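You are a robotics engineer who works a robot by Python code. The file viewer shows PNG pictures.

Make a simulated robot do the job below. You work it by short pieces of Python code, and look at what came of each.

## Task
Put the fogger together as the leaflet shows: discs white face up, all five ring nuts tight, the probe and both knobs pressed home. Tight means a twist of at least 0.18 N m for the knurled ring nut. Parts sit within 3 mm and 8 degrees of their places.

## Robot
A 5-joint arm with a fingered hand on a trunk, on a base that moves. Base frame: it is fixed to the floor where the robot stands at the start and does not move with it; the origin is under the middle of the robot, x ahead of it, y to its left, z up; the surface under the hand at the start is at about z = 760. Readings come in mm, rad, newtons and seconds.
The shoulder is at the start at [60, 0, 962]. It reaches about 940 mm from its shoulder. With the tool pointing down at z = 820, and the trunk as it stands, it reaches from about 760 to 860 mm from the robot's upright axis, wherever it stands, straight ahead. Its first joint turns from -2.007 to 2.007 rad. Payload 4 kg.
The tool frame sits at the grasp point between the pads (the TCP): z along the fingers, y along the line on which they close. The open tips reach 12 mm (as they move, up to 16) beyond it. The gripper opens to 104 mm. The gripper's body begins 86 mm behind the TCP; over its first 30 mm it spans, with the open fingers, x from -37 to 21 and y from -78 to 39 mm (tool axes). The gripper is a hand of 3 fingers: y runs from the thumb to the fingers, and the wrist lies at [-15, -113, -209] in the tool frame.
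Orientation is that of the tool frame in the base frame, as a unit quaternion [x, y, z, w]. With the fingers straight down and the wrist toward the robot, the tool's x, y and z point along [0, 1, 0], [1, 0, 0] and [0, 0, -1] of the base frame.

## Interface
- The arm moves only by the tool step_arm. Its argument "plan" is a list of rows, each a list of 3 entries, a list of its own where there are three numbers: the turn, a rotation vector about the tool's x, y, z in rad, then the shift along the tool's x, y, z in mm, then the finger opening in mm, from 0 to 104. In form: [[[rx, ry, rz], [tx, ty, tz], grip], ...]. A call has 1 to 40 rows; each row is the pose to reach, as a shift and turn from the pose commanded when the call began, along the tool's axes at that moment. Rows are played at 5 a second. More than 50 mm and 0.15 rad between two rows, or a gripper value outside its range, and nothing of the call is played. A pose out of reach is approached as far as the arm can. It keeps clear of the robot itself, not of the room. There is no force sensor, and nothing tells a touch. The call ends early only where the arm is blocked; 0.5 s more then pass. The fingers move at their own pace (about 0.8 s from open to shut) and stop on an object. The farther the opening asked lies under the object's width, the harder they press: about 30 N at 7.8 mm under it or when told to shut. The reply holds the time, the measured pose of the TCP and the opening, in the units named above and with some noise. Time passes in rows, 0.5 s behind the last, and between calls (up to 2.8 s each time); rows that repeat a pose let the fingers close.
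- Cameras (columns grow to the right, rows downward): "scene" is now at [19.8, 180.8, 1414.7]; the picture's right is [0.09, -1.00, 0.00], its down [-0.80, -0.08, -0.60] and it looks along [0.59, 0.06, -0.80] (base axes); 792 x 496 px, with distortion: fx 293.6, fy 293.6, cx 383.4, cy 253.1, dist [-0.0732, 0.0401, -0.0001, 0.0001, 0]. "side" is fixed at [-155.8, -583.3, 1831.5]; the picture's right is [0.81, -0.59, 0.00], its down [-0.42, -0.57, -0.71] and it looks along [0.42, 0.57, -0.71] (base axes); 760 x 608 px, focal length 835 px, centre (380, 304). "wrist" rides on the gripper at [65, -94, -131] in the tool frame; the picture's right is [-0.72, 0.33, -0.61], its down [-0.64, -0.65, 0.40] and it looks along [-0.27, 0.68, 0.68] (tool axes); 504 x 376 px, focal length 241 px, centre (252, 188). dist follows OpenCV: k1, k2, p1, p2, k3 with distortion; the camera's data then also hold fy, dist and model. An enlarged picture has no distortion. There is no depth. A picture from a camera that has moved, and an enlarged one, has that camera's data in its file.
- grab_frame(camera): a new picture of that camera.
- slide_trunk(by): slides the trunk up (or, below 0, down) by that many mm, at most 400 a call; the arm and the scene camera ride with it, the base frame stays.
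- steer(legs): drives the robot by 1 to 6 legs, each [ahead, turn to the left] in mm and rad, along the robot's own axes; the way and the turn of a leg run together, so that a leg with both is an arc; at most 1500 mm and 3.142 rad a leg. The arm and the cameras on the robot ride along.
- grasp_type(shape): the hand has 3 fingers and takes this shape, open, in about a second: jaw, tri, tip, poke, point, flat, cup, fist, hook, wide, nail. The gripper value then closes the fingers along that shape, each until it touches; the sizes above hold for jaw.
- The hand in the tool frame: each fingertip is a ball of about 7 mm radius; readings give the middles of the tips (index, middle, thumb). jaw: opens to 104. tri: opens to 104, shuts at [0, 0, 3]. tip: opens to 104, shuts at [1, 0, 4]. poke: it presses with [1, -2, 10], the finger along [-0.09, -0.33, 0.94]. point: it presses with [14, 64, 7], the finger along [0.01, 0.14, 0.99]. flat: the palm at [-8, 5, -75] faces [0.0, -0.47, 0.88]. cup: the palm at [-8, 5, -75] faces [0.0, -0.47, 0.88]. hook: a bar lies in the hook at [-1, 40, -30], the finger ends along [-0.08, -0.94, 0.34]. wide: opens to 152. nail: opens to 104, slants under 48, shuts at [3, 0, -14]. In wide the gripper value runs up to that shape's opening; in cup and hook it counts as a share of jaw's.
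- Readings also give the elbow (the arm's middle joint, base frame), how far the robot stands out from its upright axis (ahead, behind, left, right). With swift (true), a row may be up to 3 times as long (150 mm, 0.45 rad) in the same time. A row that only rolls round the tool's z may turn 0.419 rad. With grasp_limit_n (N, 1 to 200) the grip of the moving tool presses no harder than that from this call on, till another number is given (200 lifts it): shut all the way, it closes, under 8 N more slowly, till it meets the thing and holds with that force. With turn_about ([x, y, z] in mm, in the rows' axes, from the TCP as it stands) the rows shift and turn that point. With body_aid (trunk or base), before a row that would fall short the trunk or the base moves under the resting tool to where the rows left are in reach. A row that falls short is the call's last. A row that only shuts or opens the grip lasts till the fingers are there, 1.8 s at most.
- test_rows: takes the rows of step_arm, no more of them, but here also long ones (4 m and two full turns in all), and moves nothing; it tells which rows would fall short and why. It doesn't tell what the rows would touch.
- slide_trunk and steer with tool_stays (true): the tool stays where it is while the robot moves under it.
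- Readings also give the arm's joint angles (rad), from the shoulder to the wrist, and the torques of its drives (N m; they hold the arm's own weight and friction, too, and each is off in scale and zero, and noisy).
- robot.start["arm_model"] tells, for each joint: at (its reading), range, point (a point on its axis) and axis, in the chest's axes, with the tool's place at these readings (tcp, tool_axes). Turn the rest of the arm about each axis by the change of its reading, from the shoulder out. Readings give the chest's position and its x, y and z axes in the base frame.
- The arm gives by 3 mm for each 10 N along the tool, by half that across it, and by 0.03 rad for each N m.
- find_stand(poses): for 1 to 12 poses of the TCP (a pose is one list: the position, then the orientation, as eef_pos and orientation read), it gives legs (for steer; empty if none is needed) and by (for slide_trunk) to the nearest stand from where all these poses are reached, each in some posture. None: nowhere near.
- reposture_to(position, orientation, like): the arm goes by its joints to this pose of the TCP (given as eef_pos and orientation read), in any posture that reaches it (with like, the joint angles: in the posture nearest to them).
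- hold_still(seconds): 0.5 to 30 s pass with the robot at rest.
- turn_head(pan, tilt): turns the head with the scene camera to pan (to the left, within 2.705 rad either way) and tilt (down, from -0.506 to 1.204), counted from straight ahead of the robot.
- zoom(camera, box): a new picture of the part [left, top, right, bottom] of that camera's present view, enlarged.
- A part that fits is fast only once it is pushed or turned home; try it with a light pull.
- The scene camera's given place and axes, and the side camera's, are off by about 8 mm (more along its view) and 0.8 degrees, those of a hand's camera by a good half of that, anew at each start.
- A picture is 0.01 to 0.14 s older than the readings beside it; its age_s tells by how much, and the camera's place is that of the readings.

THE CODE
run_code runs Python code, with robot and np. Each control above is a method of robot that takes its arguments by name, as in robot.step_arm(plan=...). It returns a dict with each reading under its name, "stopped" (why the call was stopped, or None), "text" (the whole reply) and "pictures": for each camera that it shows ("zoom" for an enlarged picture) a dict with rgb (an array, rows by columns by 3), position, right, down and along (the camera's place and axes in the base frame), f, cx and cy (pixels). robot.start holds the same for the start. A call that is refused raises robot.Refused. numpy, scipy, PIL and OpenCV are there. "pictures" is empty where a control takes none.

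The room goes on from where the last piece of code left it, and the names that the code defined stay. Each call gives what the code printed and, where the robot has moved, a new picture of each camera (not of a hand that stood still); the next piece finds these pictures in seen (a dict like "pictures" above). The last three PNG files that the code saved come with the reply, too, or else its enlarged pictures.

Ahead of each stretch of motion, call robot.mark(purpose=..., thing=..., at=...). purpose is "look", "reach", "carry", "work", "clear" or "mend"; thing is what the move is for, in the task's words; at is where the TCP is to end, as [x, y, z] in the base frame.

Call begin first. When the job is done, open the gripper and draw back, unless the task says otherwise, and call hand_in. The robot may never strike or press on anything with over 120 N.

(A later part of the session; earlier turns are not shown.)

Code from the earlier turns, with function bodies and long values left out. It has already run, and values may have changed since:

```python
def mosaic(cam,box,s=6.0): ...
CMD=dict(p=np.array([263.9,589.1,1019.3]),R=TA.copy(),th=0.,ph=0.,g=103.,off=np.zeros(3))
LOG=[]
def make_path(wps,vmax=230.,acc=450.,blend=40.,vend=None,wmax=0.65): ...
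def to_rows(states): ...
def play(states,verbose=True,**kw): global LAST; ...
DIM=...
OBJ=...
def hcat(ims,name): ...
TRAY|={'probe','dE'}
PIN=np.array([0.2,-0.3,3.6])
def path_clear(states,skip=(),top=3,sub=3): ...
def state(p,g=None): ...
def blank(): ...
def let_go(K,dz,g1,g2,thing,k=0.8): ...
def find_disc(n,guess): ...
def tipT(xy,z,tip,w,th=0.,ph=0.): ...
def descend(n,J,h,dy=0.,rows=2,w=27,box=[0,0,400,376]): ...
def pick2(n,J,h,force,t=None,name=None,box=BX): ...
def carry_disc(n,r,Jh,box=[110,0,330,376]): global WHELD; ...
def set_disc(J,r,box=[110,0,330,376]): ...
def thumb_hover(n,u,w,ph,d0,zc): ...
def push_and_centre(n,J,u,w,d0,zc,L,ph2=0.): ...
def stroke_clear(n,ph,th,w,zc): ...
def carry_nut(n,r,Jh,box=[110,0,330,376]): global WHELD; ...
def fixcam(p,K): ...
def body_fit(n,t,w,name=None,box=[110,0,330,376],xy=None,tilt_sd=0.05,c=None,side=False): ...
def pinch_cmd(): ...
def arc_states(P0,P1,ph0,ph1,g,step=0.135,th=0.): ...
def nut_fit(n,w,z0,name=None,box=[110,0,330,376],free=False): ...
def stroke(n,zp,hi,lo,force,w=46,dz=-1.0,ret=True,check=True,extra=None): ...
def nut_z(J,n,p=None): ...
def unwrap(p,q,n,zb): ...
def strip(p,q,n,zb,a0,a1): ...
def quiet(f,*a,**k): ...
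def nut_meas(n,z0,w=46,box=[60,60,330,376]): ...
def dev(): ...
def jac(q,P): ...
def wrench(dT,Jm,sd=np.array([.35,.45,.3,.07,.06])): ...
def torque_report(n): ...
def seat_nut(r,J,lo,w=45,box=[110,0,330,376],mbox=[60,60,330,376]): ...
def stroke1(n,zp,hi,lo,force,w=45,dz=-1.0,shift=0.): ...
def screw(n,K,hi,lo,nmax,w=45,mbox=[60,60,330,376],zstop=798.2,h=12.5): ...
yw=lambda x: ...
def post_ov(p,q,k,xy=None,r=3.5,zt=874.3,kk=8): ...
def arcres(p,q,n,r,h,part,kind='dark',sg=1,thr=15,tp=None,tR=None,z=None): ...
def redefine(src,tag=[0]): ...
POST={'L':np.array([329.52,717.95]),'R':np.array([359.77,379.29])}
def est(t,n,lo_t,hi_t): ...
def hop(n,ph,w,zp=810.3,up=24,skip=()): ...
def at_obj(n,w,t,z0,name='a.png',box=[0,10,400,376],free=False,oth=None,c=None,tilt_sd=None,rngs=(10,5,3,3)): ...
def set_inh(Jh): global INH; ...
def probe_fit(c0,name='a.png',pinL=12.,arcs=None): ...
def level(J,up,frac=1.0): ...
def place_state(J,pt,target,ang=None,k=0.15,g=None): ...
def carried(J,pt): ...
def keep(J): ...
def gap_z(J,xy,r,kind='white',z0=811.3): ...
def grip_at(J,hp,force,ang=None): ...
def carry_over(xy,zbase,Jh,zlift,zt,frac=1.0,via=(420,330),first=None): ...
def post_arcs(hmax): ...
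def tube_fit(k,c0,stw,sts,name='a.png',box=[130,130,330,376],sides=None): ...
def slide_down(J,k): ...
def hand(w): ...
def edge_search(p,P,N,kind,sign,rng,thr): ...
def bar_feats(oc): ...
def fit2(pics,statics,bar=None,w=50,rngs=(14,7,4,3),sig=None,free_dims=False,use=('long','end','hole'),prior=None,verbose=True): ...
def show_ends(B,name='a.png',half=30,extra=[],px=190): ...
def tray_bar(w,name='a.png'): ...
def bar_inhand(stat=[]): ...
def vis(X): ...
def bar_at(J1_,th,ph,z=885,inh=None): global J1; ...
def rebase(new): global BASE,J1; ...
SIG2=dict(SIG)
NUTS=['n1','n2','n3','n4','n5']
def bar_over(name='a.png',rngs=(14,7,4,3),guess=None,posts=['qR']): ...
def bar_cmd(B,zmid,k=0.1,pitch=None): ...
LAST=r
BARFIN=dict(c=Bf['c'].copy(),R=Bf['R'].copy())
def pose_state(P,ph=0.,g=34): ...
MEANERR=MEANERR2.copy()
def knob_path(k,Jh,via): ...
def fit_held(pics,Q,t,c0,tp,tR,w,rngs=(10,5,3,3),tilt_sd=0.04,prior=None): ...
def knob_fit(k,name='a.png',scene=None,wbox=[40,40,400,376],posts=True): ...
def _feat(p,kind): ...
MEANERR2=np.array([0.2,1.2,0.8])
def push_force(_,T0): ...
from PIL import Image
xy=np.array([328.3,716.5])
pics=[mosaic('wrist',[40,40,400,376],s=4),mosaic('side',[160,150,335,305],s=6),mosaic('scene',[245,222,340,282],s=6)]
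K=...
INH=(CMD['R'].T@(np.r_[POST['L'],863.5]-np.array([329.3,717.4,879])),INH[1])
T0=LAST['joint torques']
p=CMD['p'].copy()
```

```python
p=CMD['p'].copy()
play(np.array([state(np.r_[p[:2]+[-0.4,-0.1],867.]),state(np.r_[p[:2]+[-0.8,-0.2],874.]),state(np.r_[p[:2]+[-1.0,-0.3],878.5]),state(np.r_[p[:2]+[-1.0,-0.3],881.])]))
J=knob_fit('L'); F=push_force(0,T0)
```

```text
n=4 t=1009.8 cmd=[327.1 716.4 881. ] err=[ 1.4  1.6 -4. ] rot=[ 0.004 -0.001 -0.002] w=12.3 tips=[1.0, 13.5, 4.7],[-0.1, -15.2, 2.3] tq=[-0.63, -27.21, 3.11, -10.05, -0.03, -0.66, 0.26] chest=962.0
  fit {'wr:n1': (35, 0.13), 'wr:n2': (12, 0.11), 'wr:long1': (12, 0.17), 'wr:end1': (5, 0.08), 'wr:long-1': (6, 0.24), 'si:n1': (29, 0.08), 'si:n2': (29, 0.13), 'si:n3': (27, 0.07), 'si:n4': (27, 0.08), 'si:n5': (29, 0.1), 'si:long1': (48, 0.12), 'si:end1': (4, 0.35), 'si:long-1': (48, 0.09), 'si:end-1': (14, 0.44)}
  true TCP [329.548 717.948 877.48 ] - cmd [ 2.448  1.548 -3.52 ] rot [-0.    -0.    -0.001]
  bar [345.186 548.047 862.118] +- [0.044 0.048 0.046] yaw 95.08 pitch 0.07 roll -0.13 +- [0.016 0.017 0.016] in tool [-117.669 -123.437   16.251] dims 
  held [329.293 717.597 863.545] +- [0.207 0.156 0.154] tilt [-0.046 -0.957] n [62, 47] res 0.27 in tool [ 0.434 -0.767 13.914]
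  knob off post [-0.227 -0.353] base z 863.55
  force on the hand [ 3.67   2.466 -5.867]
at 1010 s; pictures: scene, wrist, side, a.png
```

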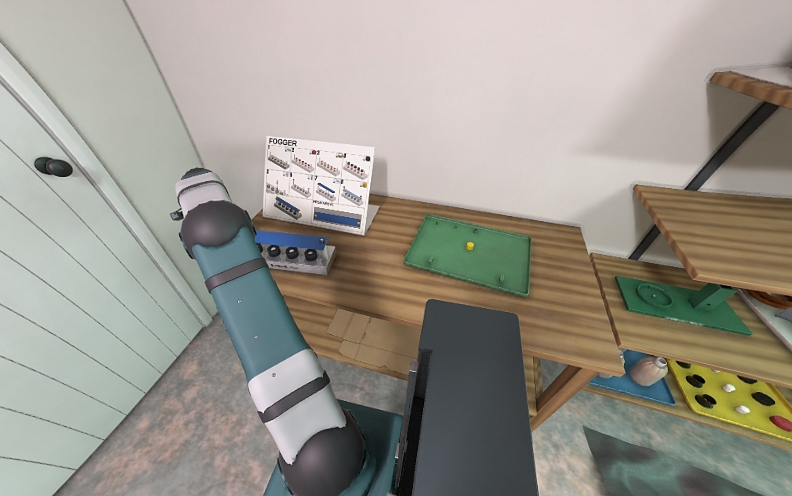

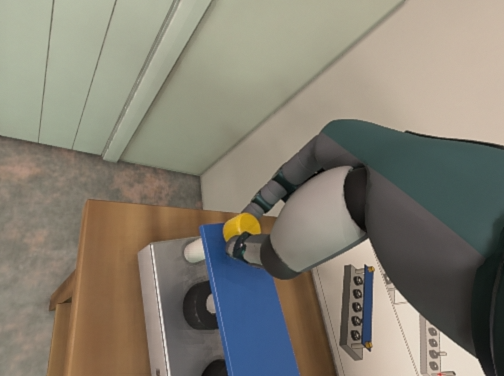

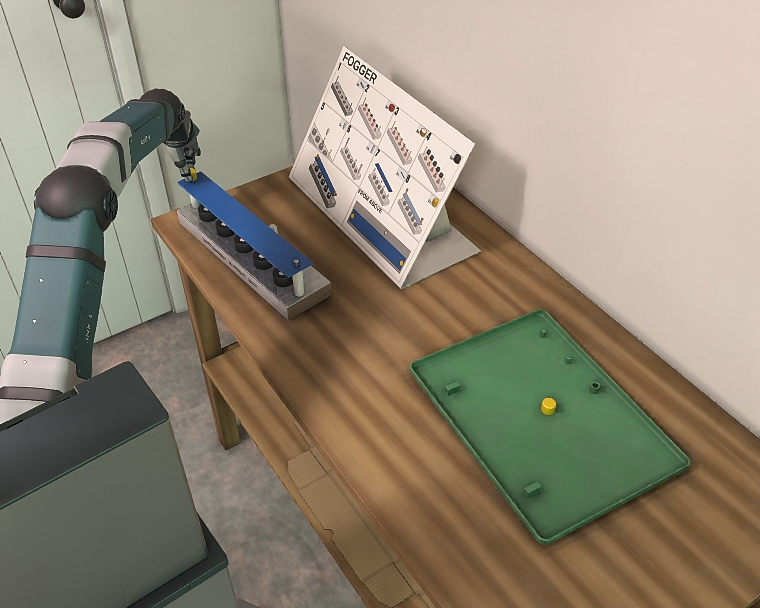

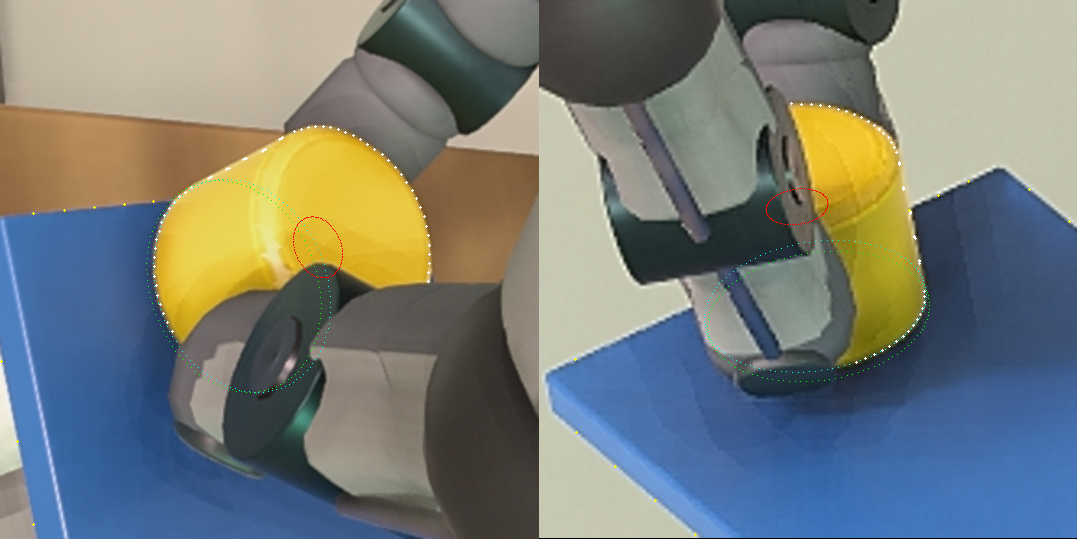

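```python
KA=J['c'].copy()
print(OBJ['kB'],OBJ['kA'],TRAY,MEANERR,MEANERR2,PIN)
for L in LOG[-16:-10]: print(L['time_s'],np.round(L['cp'],1),L['eef_pos'],L['width'])
blank()
```

```text
{'t': 'knob', 'xy': array([555.438, -56.935])} {'t': 'knob', 'xy': array([556.784,  53.927])} {'kB'} [1.6 1.2 2. ] [0.2 1.2 0.8] [ 0.2 -0.3  3.6]
980.6 [346.4 551.9 872.9] [348.6, 551.6, 873.6] 44.5
981.6 [345.9 551.9 861.7] [348.0, 551.8, 863.1] 44.7
983.6 [345.9 551.9 913.7] [348.7, 551.0, 916.5] 98.1
991.9 [556.1  53.4 782.8] [557.5, 54.7, 786.0] 35.5
993.8 [555.   52.1 777.7] [557.2, 54.6, 780.2] 19.0
998.8 [327.2 716.2 894. ] [325.0, 717.3, 893.8] 19.0
at 1010 s; pictures: a.png
```

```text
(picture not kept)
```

```python
robot.mark(purpose='clear',thing='knob',at=[329,717,900])
p=CMD['p'].copy()
play(np.array([state(np.r_[p[:2],879.5],32),state(np.r_[p[:2],880.],32),state(np.r_[p[:2],886.],33),state(np.r_[p[:2],900.],34)]))
MEANERR2=np.array([2.0,1.8,2.2])
e=pose_state(np.r_[OBJ['kB']['xy'],DIM['floor']+14+4],0.03)
st=make_path([dict(p=[p[0]+4,p[1]-12,920],b=15),dict(p=[420,330,920],b=90,th=0,ph=0.03),dict(p=[e[0],e[1],850],b=45),dict(p=e[:3],v=70)])
rows,poses=to_rows(st); print(len(rows),e,path_clear(st,skip=('kB',)))
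print(robot.test_rows(plan=rows)['text'][:400]); print(np.round(st[:,:3]))
```

```text
n=4 t=1011.1 cmd=[327.1 716.4 900. ] err=[0.4 2.3 0.8] rot=[ 0.002 -0.    -0.002] w=36.1 tips=[0.1, 25.1, 4.8],[-0.2, -24.7, 2.6] tq=[1.66, -21.52, 2.6, -8.19, 0.03, -0.95, 0.21] chest=962.3
24 [553.704 -58.901 783.796   0.      0.03   34.   ] [(22.6, 'L', 0), (38.1, 'R', 6), (68.6, 'sock', 0)]
every row is in reach
fingertips at the last pose, as now bent (base frame): [[580.0, -64.0, 782.0], [551.0, -64.0, 837.0], [531.0, -51.0, 784.0]]
[[329. 712. 907.]
 [334. 693. 920.]
 [343. 653. 920.]
 [354. 610. 920.]
 [364. 567. 920.]
 [374. 524. 920.]
 [384. 481. 920.]
 [394. 438. 920.]
 [405. 394. 920.]
 [416. 352. 918.]
 [428. 309. 914.]
 [442. 267. 908.]
 [456. 226. 901.]
 [470. 185. 894.]
 [484. 144. 886.]
 [498. 102. 879.]
 [513.  61. 872.]
 [527.  20. 864.]
 [539. -15. 858.]
 [547. -40. 849.]
 [553. -55. 828.]
 [554. -59. 805.]
 [554. -59. 792.]
 [554. -59. 784.]]
at 1011 s; pictures: scene, wrist, side
```

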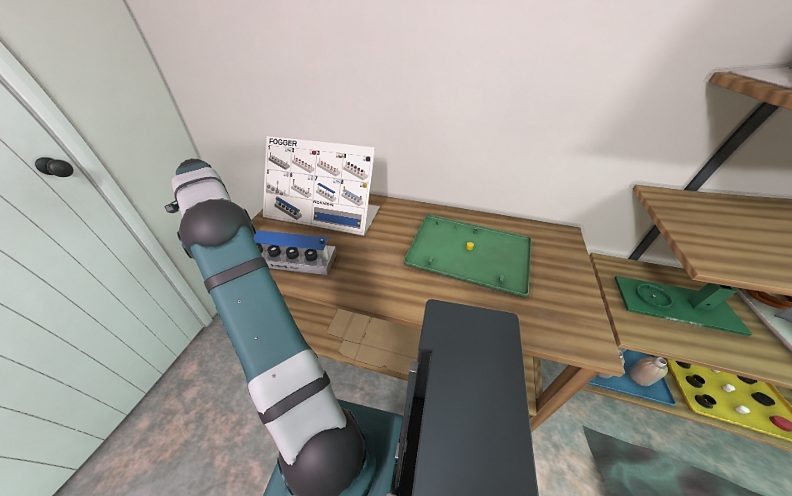

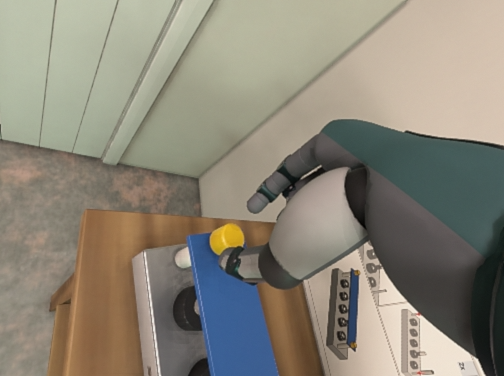

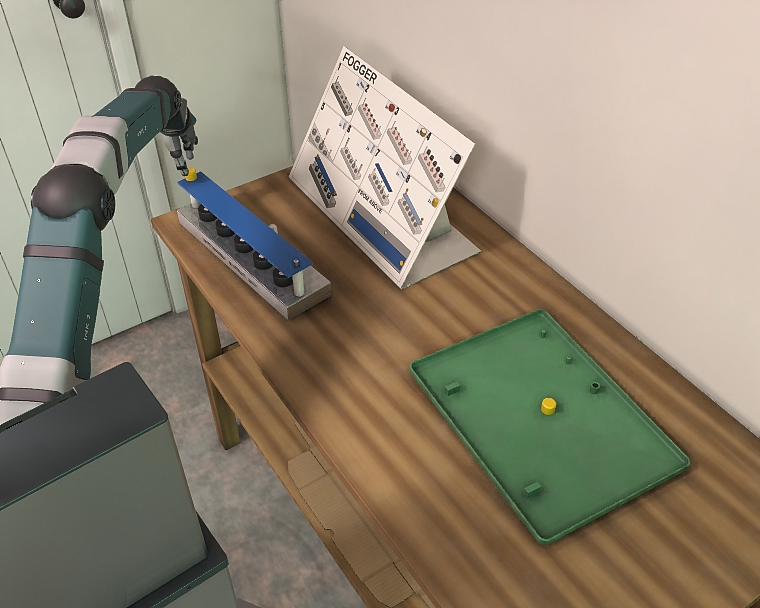

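```python
z=robot.zoom(camera='wrist',box=[185,205,275,285])['pictures']['zoom']; z2=robot.zoom(camera='side',box=[175,160,210,195])['pictures']['zoom']
IMA=[Image.fromarray(z['rgb']).resize((675,600)),Image.fromarray(z2['rgb']).resize((600,600))]
robot.mark(purpose='reach',thing='knob',at=[555.4,-56.9,782])
play(st)
J=at_obj('kB',34,'knobh',DIM['floor'],box=[60,100,460,376],rngs=(14,7,4,3))
hcat(IMA,'b.png')
```

```text
n=24 t=1016.4 cmd=[553.704 -58.901 783.796] err=[0.796 1.801 3.104] rot=[ 0.004 -0.002 -0.   ] w=34.1 tips=[0.1, 24.2, 4.6],[-0.2, -25.3, 3.6] tq=[0.4, -22.92, 2.63, -7.0, 0.04, -0.91, 0.24] chest=962.3
  fit {'wr:H': (75, 0.28), 'si:H': (98, 0.42), 'sc:H': (43, 0.13)}
  true TCP [555.8   -56.611 787.301] - cmd [2.096 2.29  3.505] rot [ 0.     0.001 -0.004]
  held [555.384 -57.088 764.395] +- [0.197 0.162 0.195] tilt [ 0.001 -0.001] +- [0.005 0.005] in tool [ 0.101 -0.277 22.913]
at 1016 s; pictures: scene, wrist, side, a.png, b.png
```

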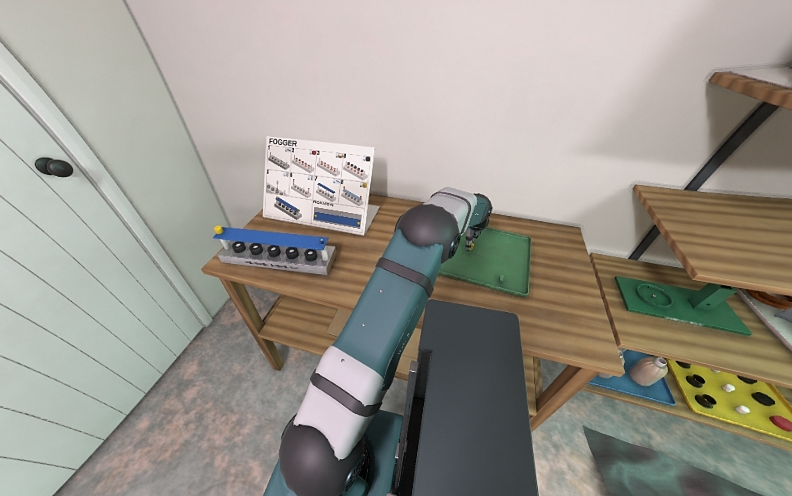

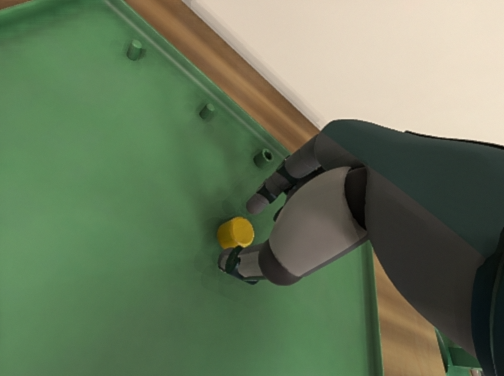

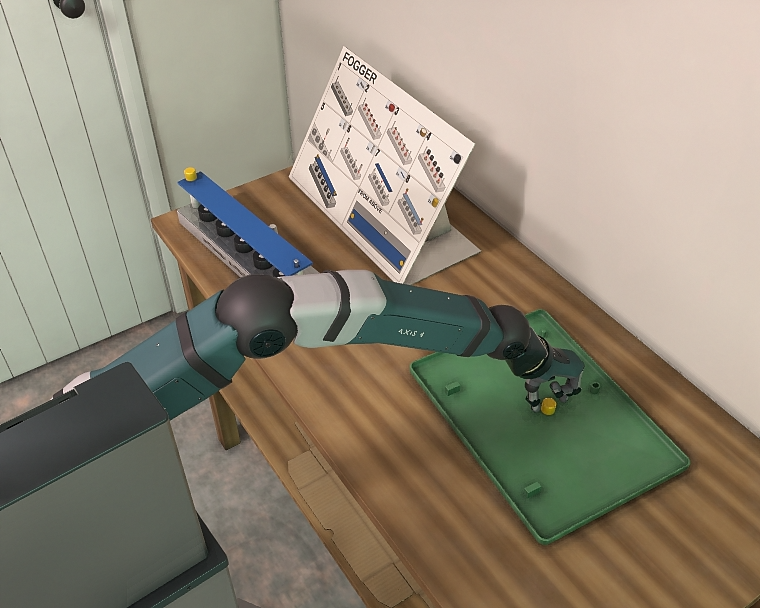

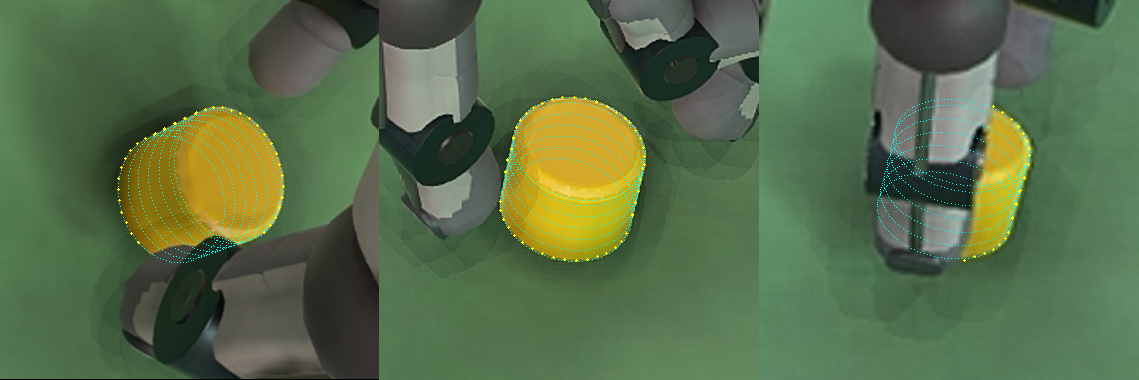

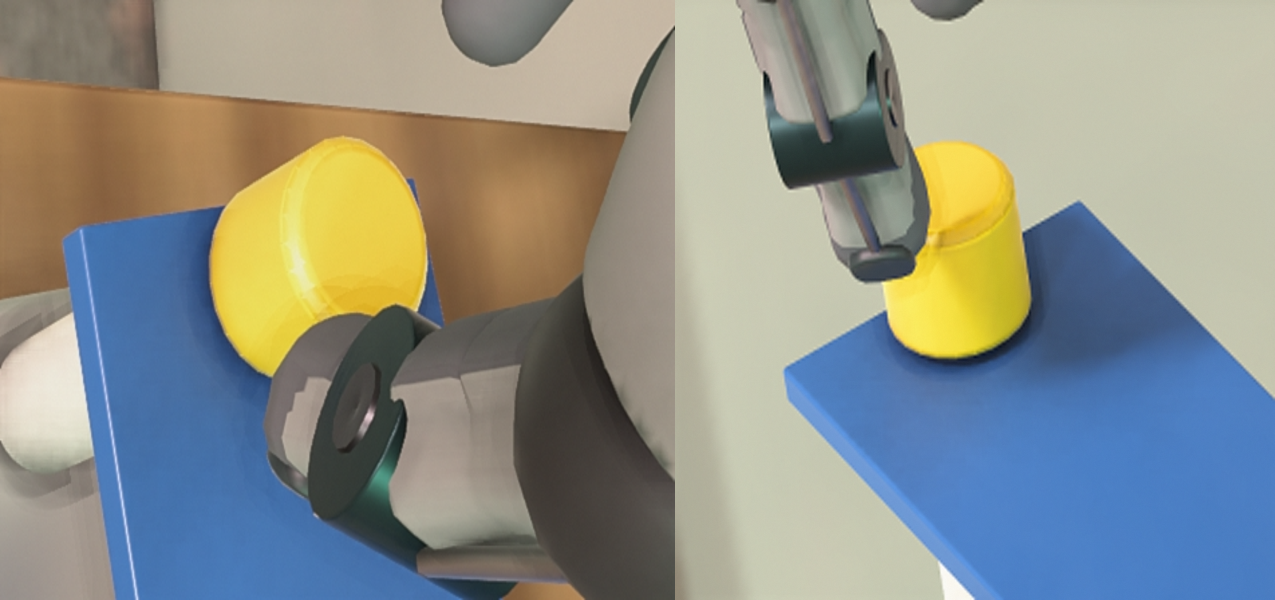

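```python
grip_at(J,13.3,16,(np.radians(-1.5),CMD['ph']))
Jh=at_obj('kB',20,'knobh',DIM['floor']+1,box=[60,100,460,376],free=True,rngs=(10,5,3,3)); set_inh(Jh); print(INH[0])
```

```text
n=2 t=1018.0 cmd=[553.482 -59.424 778.062] err=[1.118 0.724 2.938] rot=[ 0.003 -0.003 -0.003] w=17.0 tips=[-0.5, 15.3, 3.6],[-0.2, -15.3, 2.5] tq=[0.88, -21.98, 3.27, -7.31, 0.03, -0.87, 0.22] chest=962.3
  fit {'wr:H': (60, 0.26), 'si:H': (60, 0.33), 'sc:H': (38, 0.11)}
  true TCP [555.804 -57.202 780.482] - cmd [2.321 2.223 2.42 ] rot [ 0.001 -0.001 -0.005]
  held [556.863 -57.197 766.553] +- [0.644 0.454 0.901] tilt [0.003 0.003] +- [0.012 0.015] in tool [ 0.711  0.674 13.935]
  grip: lateral 0.19 along 0.97 height 10.32 tilt [0.188 0.153]
[ 0.711  0.674 13.935]
at 1018 s; pictures: scene, wrist, side, a.png
```

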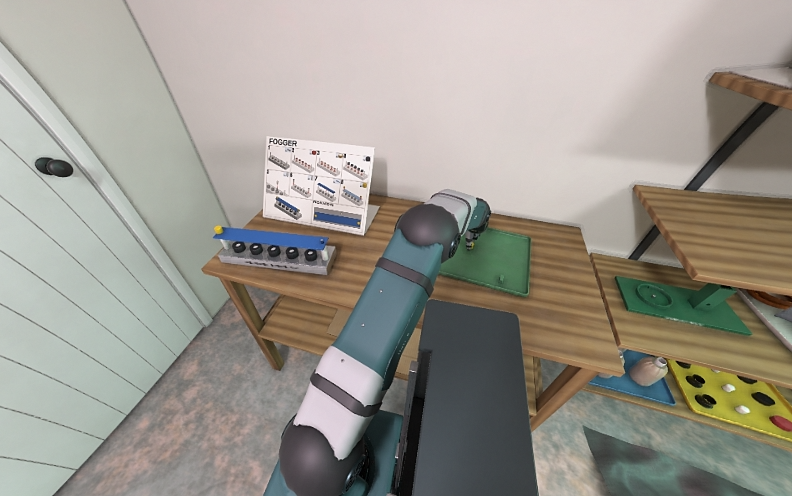

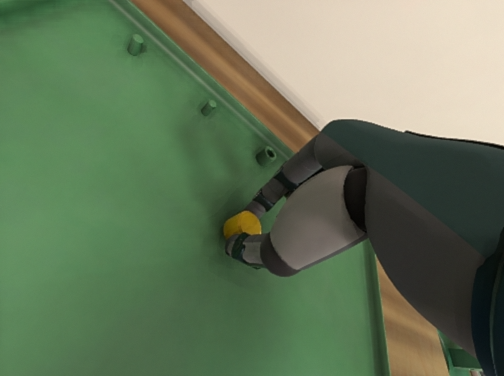

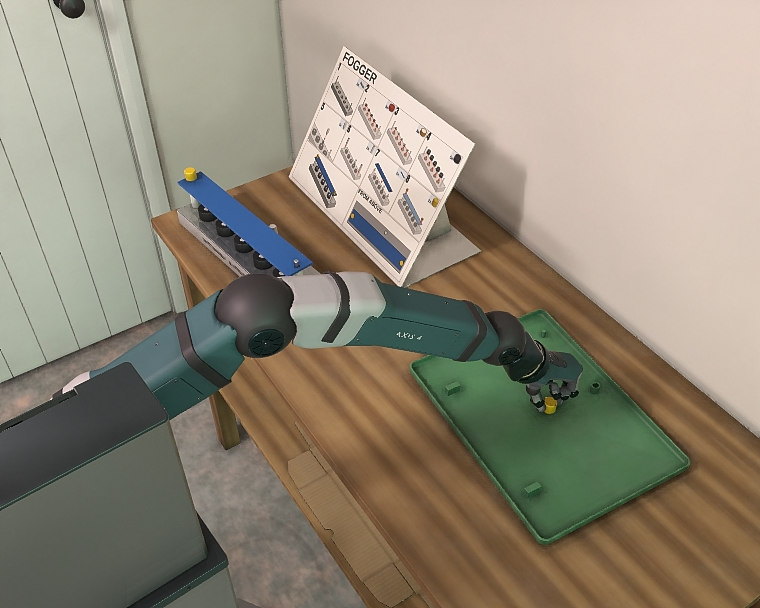

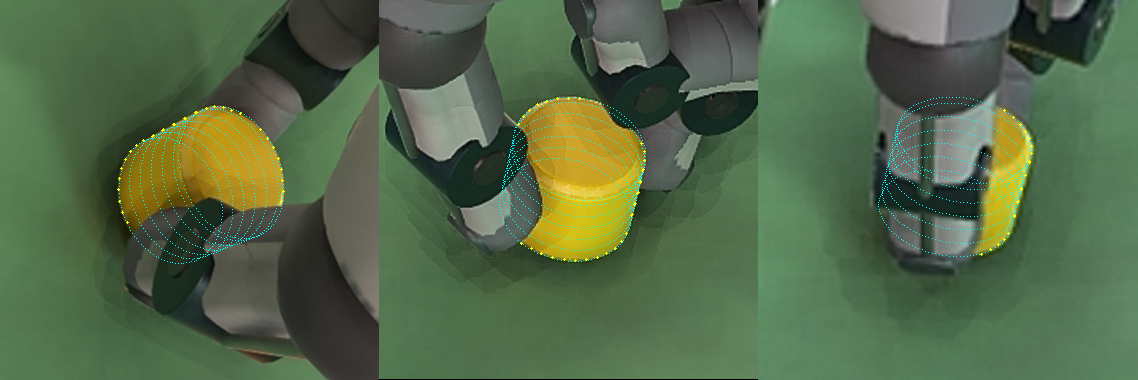

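```python
TRAY.discard('kB'); MEANERR2=np.array([1.5,1.0,1.5]); WHELD=20
st,e=knob_path('R',Jh,[440,210,925])
rows,poses=to_rows(st); print(len(rows),e,path_clear(st,skip=('kB',)))
t=robot.test_rows(plan=rows)['text']; print(t[:300]); print(np.round(st[:,:3]).tolist())
if t.startswith('every row'):
    robot.mark(purpose='carry',thing='knob',at=[359.8,379.3,877.5])
    play(st)
    J=knob_fit('R',scene=[290,215,360,280],wbox=[0,40,400,376])
```

```text
17 [357.427 377.585 894.926] [(12.8, 'R', 0), (70.0, 'r5', 0), (84.5, 'rimB', 4)]
every row is in reach
fingertips at the last pose, as now bent (base frame): [[372.0, 385.0, 892.0], [358.0, 370.0, 948.0], [345.0, 372.0, 893.0]]
[[553.0, -59.0, 787.0], [553.0, -59.0, 803.0], [553.0, -58.0, 832.0], [546.0, -41.0, 854.0], [533.0, -11.0, 863.0], [516.0, 30.0, 875.0], [499.0, 71.0, 886.0], [481.0, 112.0, 898.0], [464.0, 153.0, 909.0], [446.0, 194.0, 916.0], [427.0, 236.0, 920.0], [407.0, 277.0, 921.0], [386.0, 319.0, 919.0], [370.0, 352.0, 917.0], [361.0, 370.0, 915.0], [357.0, 378.0, 903.0], [357.0, 378.0, 895.0]]
n=17 t=1021.9 cmd=[357.427 377.585 894.926] err=[1.473 0.115 0.974] rot=[ 0.002 -0.002 -0.001] w=17.0 tips=[-0.5, 15.3, 3.6],[-0.2, -15.3, 2.5] tq=[0.49, -13.91, 3.2, -6.99, 0.13, -0.85, 0.27] chest=962.3
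  fit {'wr:n2': (24, 0.07), 'wr:n3': (26, 0.08), 'wr:n4': (29, 0.09), 'wr:n5': (34, 0.09), 'wr:long1': (26, 0.19), 'wr:long-1': (24, 0.1), 'wr:end-1': (4, 0.28), 'si:n1': (12, 0.08), 'si:n2': (26, 0.11), 'si:n3': (27, 0.05), 'si:n4': (27, 0.06), 'si:n5': (29, 0.08), 'si:long1': (25, 0.08), 'si:long-1': (5, 0.1), 'si:end-1': (14, 0.43), 'sc:end-1': (14, 0.22)}
  true TCP [360.163 377.679 896.044] - cmd [2.736 0.094 1.118] rot [ 0.002 -0.003 -0.002]
  bar [345.188 548.042 862.122] +- [0.045 0.048 0.047] yaw 95.09 pitch 0.07 roll -0.13 +- [0.017 0.017 0.016] in tool [161.318  59.017  29.867] dims 
  held [360.427 378.43  882.829] +- [0.181 0.105 0.111] tilt [ 0.29  -0.091] n [64, 64, 26] res 0.28 in tool [ 1.022  0.223 13.197]
  knob off post [ 0.657 -0.86 ] base z 882.83
at 1022 s; pictures: scene, wrist, side, a.png
```

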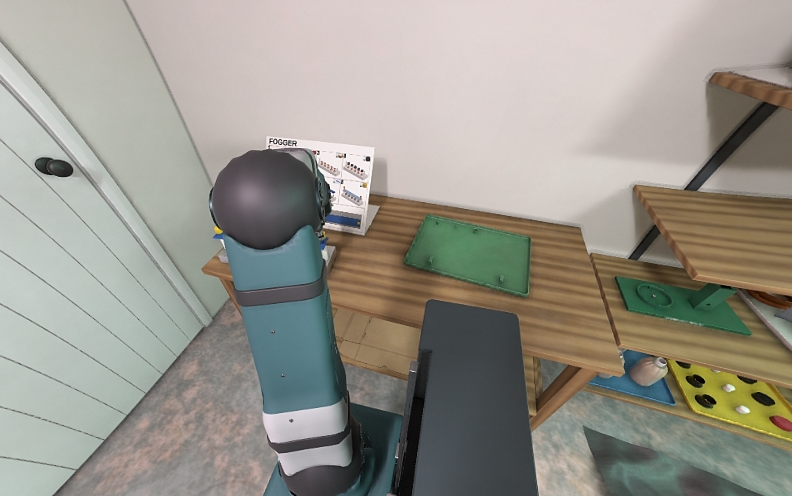

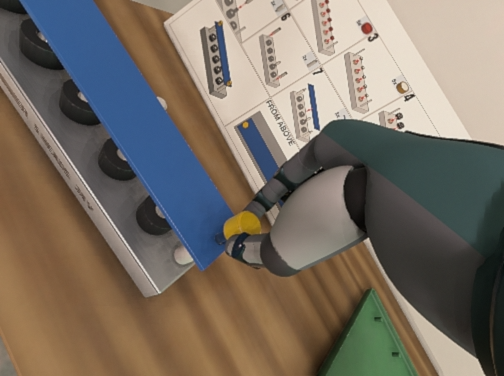

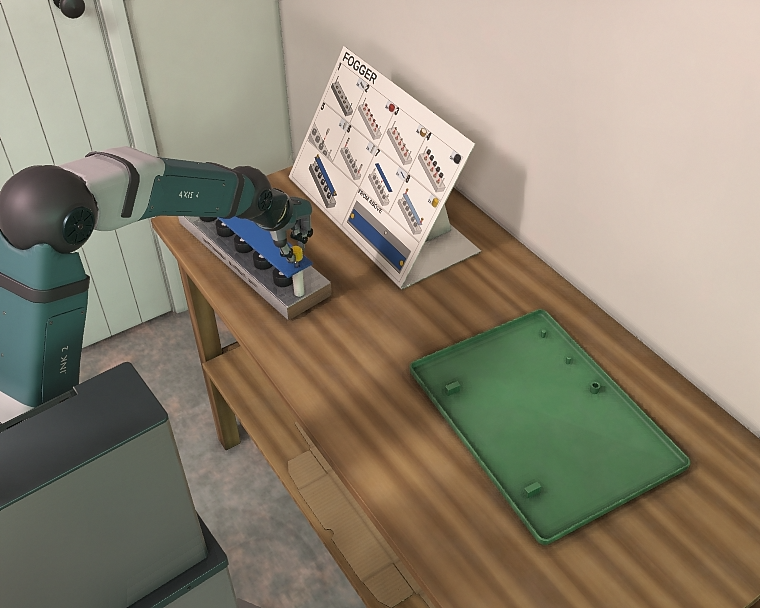

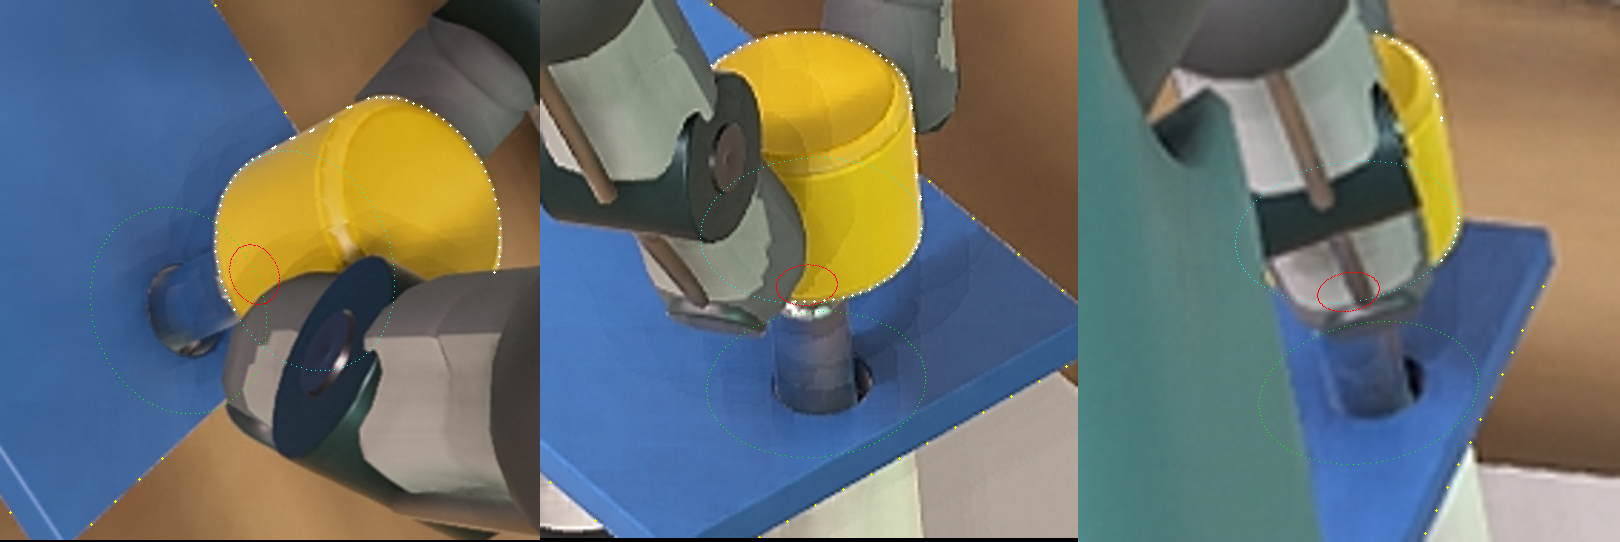

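```python
INH=(J['tR'].T@(J['c']-J['tp']),INH[1])
TG=POST['R']+[-0.1,-0.15]
play(np.array([place_state(J,J['c'],np.r_[TG,879.],k=0),place_state(J,J['c'],np.r_[TG,876.8],k=0)]))
J=knob_fit('R',scene=[290,215,360,280],wbox=[0,40,400,376]); T0=LAST['joint torques']
```

```text
n=2 t=1022.8 cmd=[356.671 378.295 888.897] err=[1.129 0.305 0.303] rot=[ 0.005 -0.001 -0.004] w=17.0 tips=[-0.5, 15.3, 3.6],[-0.2, -15.3, 2.5] tq=[1.1, -12.61, 3.34, -7.27, 0.11, -0.86, 0.19] chest=962.3
  fit {'wr:n2': (26, 0.1), 'wr:n3': (28, 0.1), 'wr:n4': (31, 0.1), 'wr:n5': (35, 0.08), 'wr:long1': (26, 0.25), 'wr:long-1': (23, 0.09), 'si:n1': (6, 0.06), 'si:n2': (26, 0.12), 'si:n3': (27, 0.06), 'si:n4': (27, 0.08), 'si:n5': (29, 0.09), 'si:long1': (24, 0.07), 'si:long-1': (3, 0.11), 'si:end-1': (14, 0.43), 'sc:n3': (4, 0.78), 'sc:end-1': (14, 0.18)}
  true TCP [358.48  378.96  889.357] - cmd [1.809 0.665 0.46 ] rot [ 0.002 -0.002 -0.002]
  bar [345.181 548.048 862.118] +- [0.045 0.049 0.047] yaw 95.08 pitch 0.07 roll -0.13 +- [0.017 0.017 0.016] in tool [159.091  60.369  23.56 ] dims 
  held [358.712 379.743 876.17 ] +- [0.18  0.107 0.108] tilt [ 0.035 -0.031] n [64, 64, 18] res 0.32 in tool [ 1.042  0.205 13.169]
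  knob off post [-1.058  0.453] base z 876.17
at 1023 s; pictures: scene, wrist, side, a.png
```

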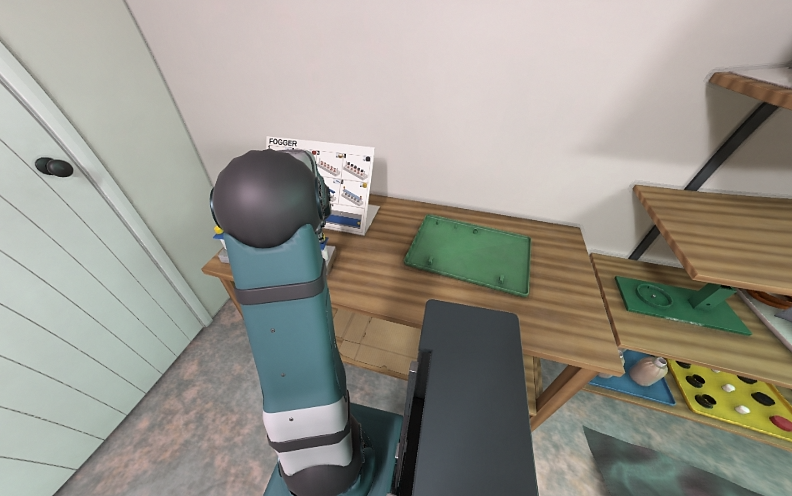

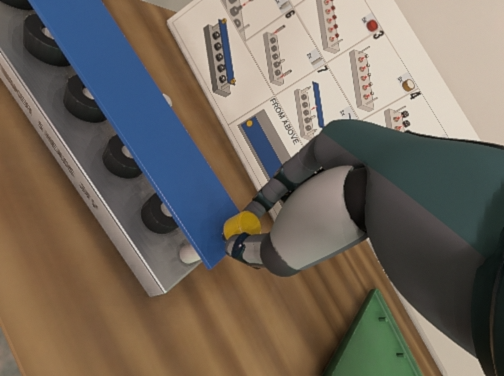

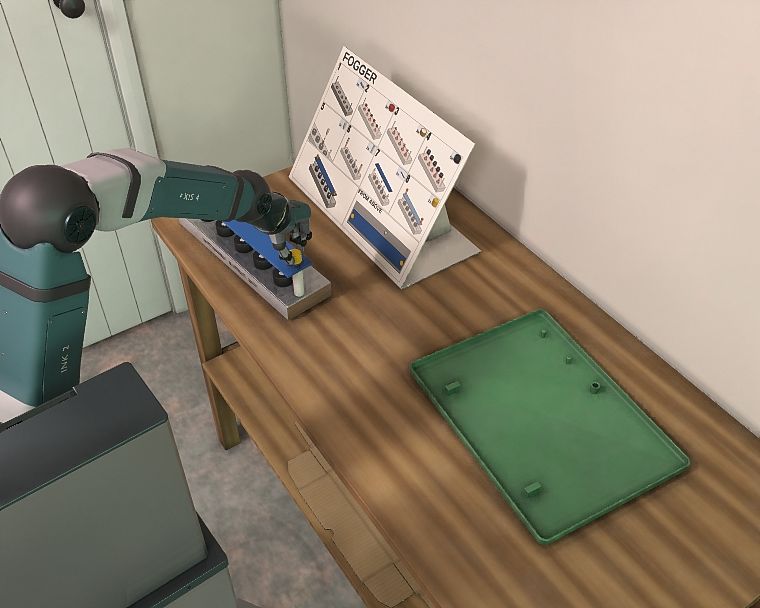

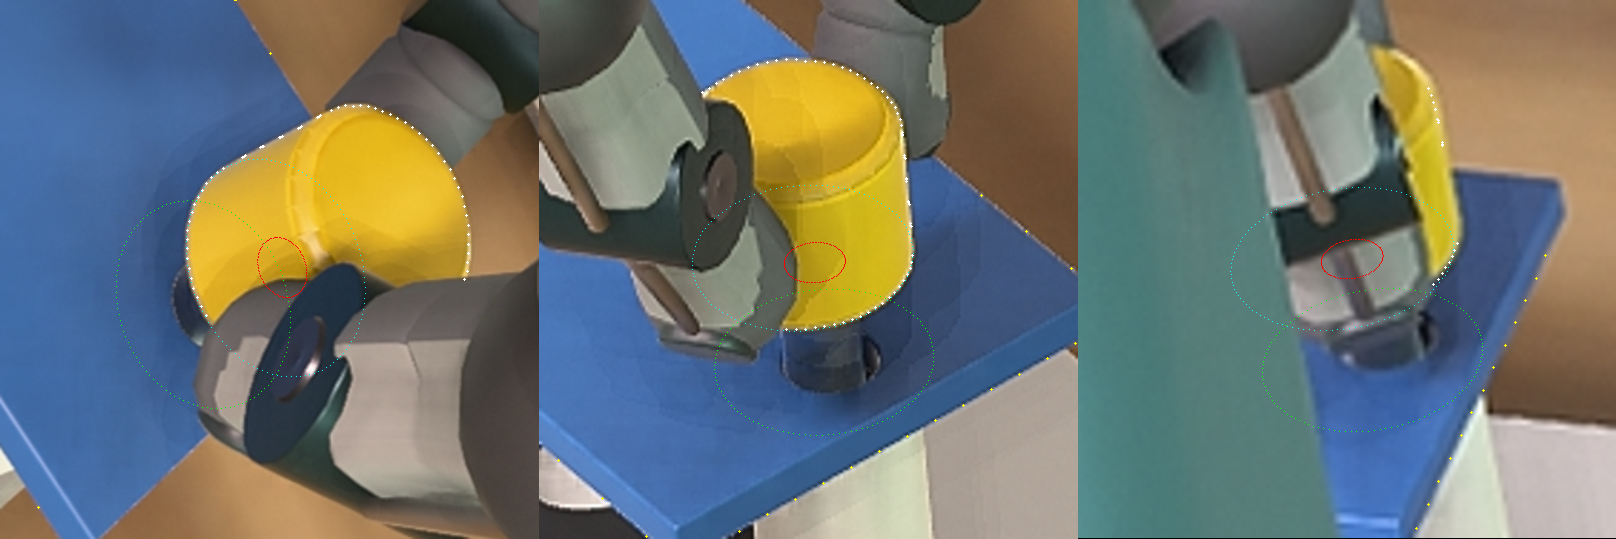

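```python
MEANERR2=np.array([2.2,0.4,0.7])
play(np.array([place_state(J,J['c'],np.r_[TG,875.3],k=0.3),place_state(J,J['c'],np.r_[TG,873.],k=0.3),place_state(J,J['c'],np.r_[TG,870.5],k=0.3)]))
J=knob_fit('R',scene=[290,215,360,280],wbox=[0,40,400,376]); F=push_force(0,T0)
```

```text
n=3 t=1023.7 cmd=[357.511 377.772 883.155] err=[-0.211  0.328  1.645] rot=[ 0.005 -0.002 -0.001] w=17.0 tips=[-0.5, 15.3, 3.6],[0.7, -13.2, 2.0] tq=[0.67, -13.56, 2.99, -7.38, 0.02, -1.03, 0.28] chest=962.3
  fit {'wr:n2': (23, 0.09), 'wr:n3': (28, 0.09), 'wr:n4': (31, 0.14), 'wr:n5': (35, 0.1), 'wr:long1': (25, 0.24), 'wr:long-1': (22, 0.11), 'si:n1': (3, 0.26), 'si:n2': (26, 0.12), 'si:n3': (27, 0.08), 'si:n4': (27, 0.07), 'si:n5': (29, 0.08), 'si:long1': (25, 0.05), 'si:long-1': (3, 0.18), 'si:end-1': (14, 0.41), 'sc:n3': (3, 0.61), 'sc:end-1': (14, 0.19)}
  true TCP [359.306 378.764 885.354] - cmd [1.795 0.993 2.199] rot [ 0.    -0.003 -0.003]
  bar [345.168 548.047 862.11 ] +- [0.045 0.049 0.047] yaw 95.08 pitch 0.07 roll -0.13 +- [0.017 0.017 0.016] in tool [159.547  59.689  19.457] dims 
  held [359.576 379.521 872.18 ] +- [0.187 0.108 0.112] tilt [-0.238 -0.232] n [64, 64, 25] res 0.44 in tool [ 1.015  0.211 13.157]
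  knob off post [-0.194  0.231] base z 872.18
  force on the hand [ 0.447 -0.764 -1.116]
at 1024 s; pictures: scene, wrist, side, a.png
```

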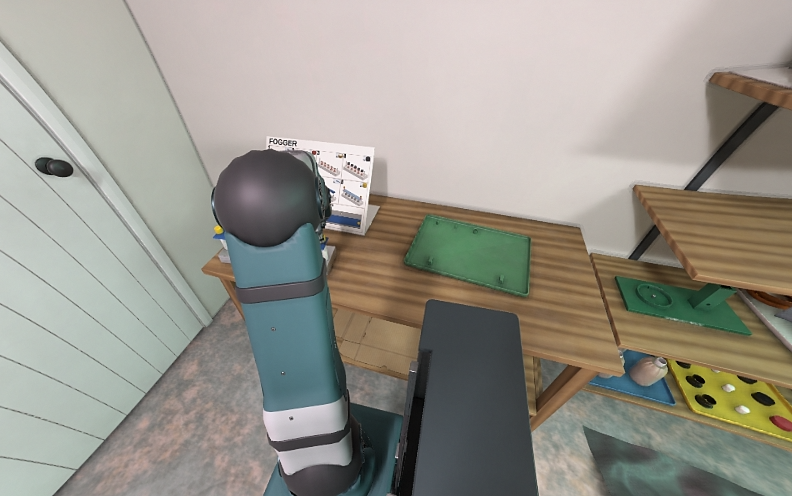

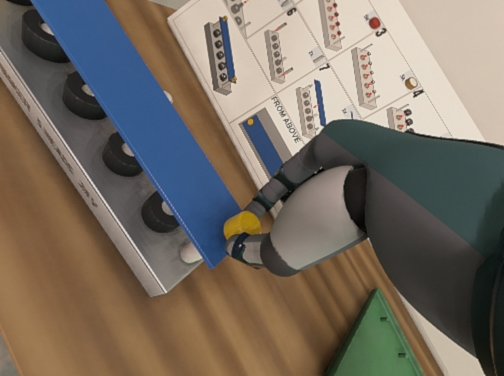

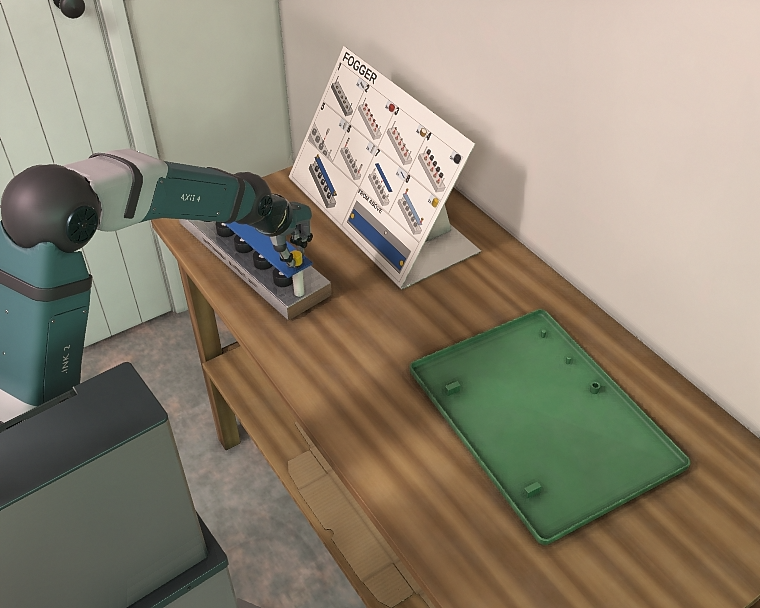

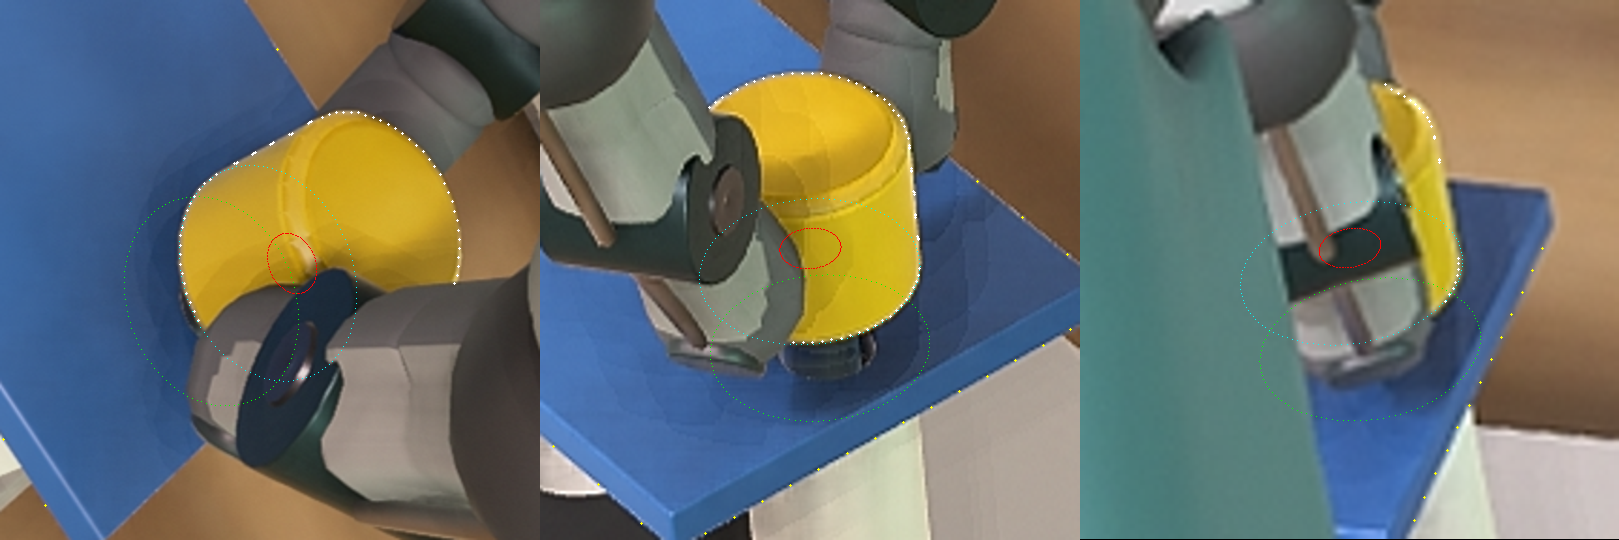

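```python
robot.mark(purpose='work',thing='knob',at=[359.5,378.7,876])
p=CMD['p'].copy()
play(np.array([state(p+[0.05*i,-0.05*i,-z]) for i,z in enumerate([3,7,11,14.5,17.5],1)]),grasp_limit_n=28)
J=knob_fit('R',scene=[290,215,360,280],wbox=[0,40,400,376]); F=push_force(0,T0)
```

```text
n=5 t=1024.9 cmd=[357.761 377.522 865.655] err=[ 1.539 -0.022  9.345] rot=[-0.005 -0.002 -0.001] w=16.2 tips=[1.2, 14.2, 3.2],[-2.1, -14.1, 1.6] tq=[2.11, -4.9, 3.09, -1.47, -0.01, 0.5, 0.03] chest=961.1
  fit {'wr:n2': (19, 0.09), 'wr:n3': (30, 0.13), 'wr:n4': (33, 0.13), 'wr:n5': (35, 0.1), 'wr:long1': (24, 0.25), 'wr:long-1': (21, 0.14), 'si:n1': (3, 1.76), 'si:n2': (13, 0.17), 'si:n3': (27, 0.08), 'si:n4': (27, 0.07), 'si:n5': (29, 0.08), 'si:long1': (18, 0.05), 'si:long-1': (3, 0.19), 'si:end-1': (12, 0.43), 'sc:end-1': (6, 0.18)}
  true TCP [359.524 378.898 874.681] - cmd [1.763 1.377 9.026] rot [-0.006 -0.003 -0.003]
  bar [345.173 548.048 862.115] +- [0.046 0.049 0.047] yaw 95.08 pitch 0.07 roll -0.13 +- [0.017 0.017 0.016] in tool [159.163  59.658   9.154] dims 
  held [359.605 379.207 863.13 ] +- [0.178 0.1   0.106] tilt [ 0.114 -0.602] n [64, 60, 19] res 0.23 in tool [ 0.638 -0.185 11.536]
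  knob off post [-0.165 -0.083] base z 863.13
  force on the hand [-1.98   1.014 14.504]
at 1025 s; pictures: scene, wrist, side, a.png
```

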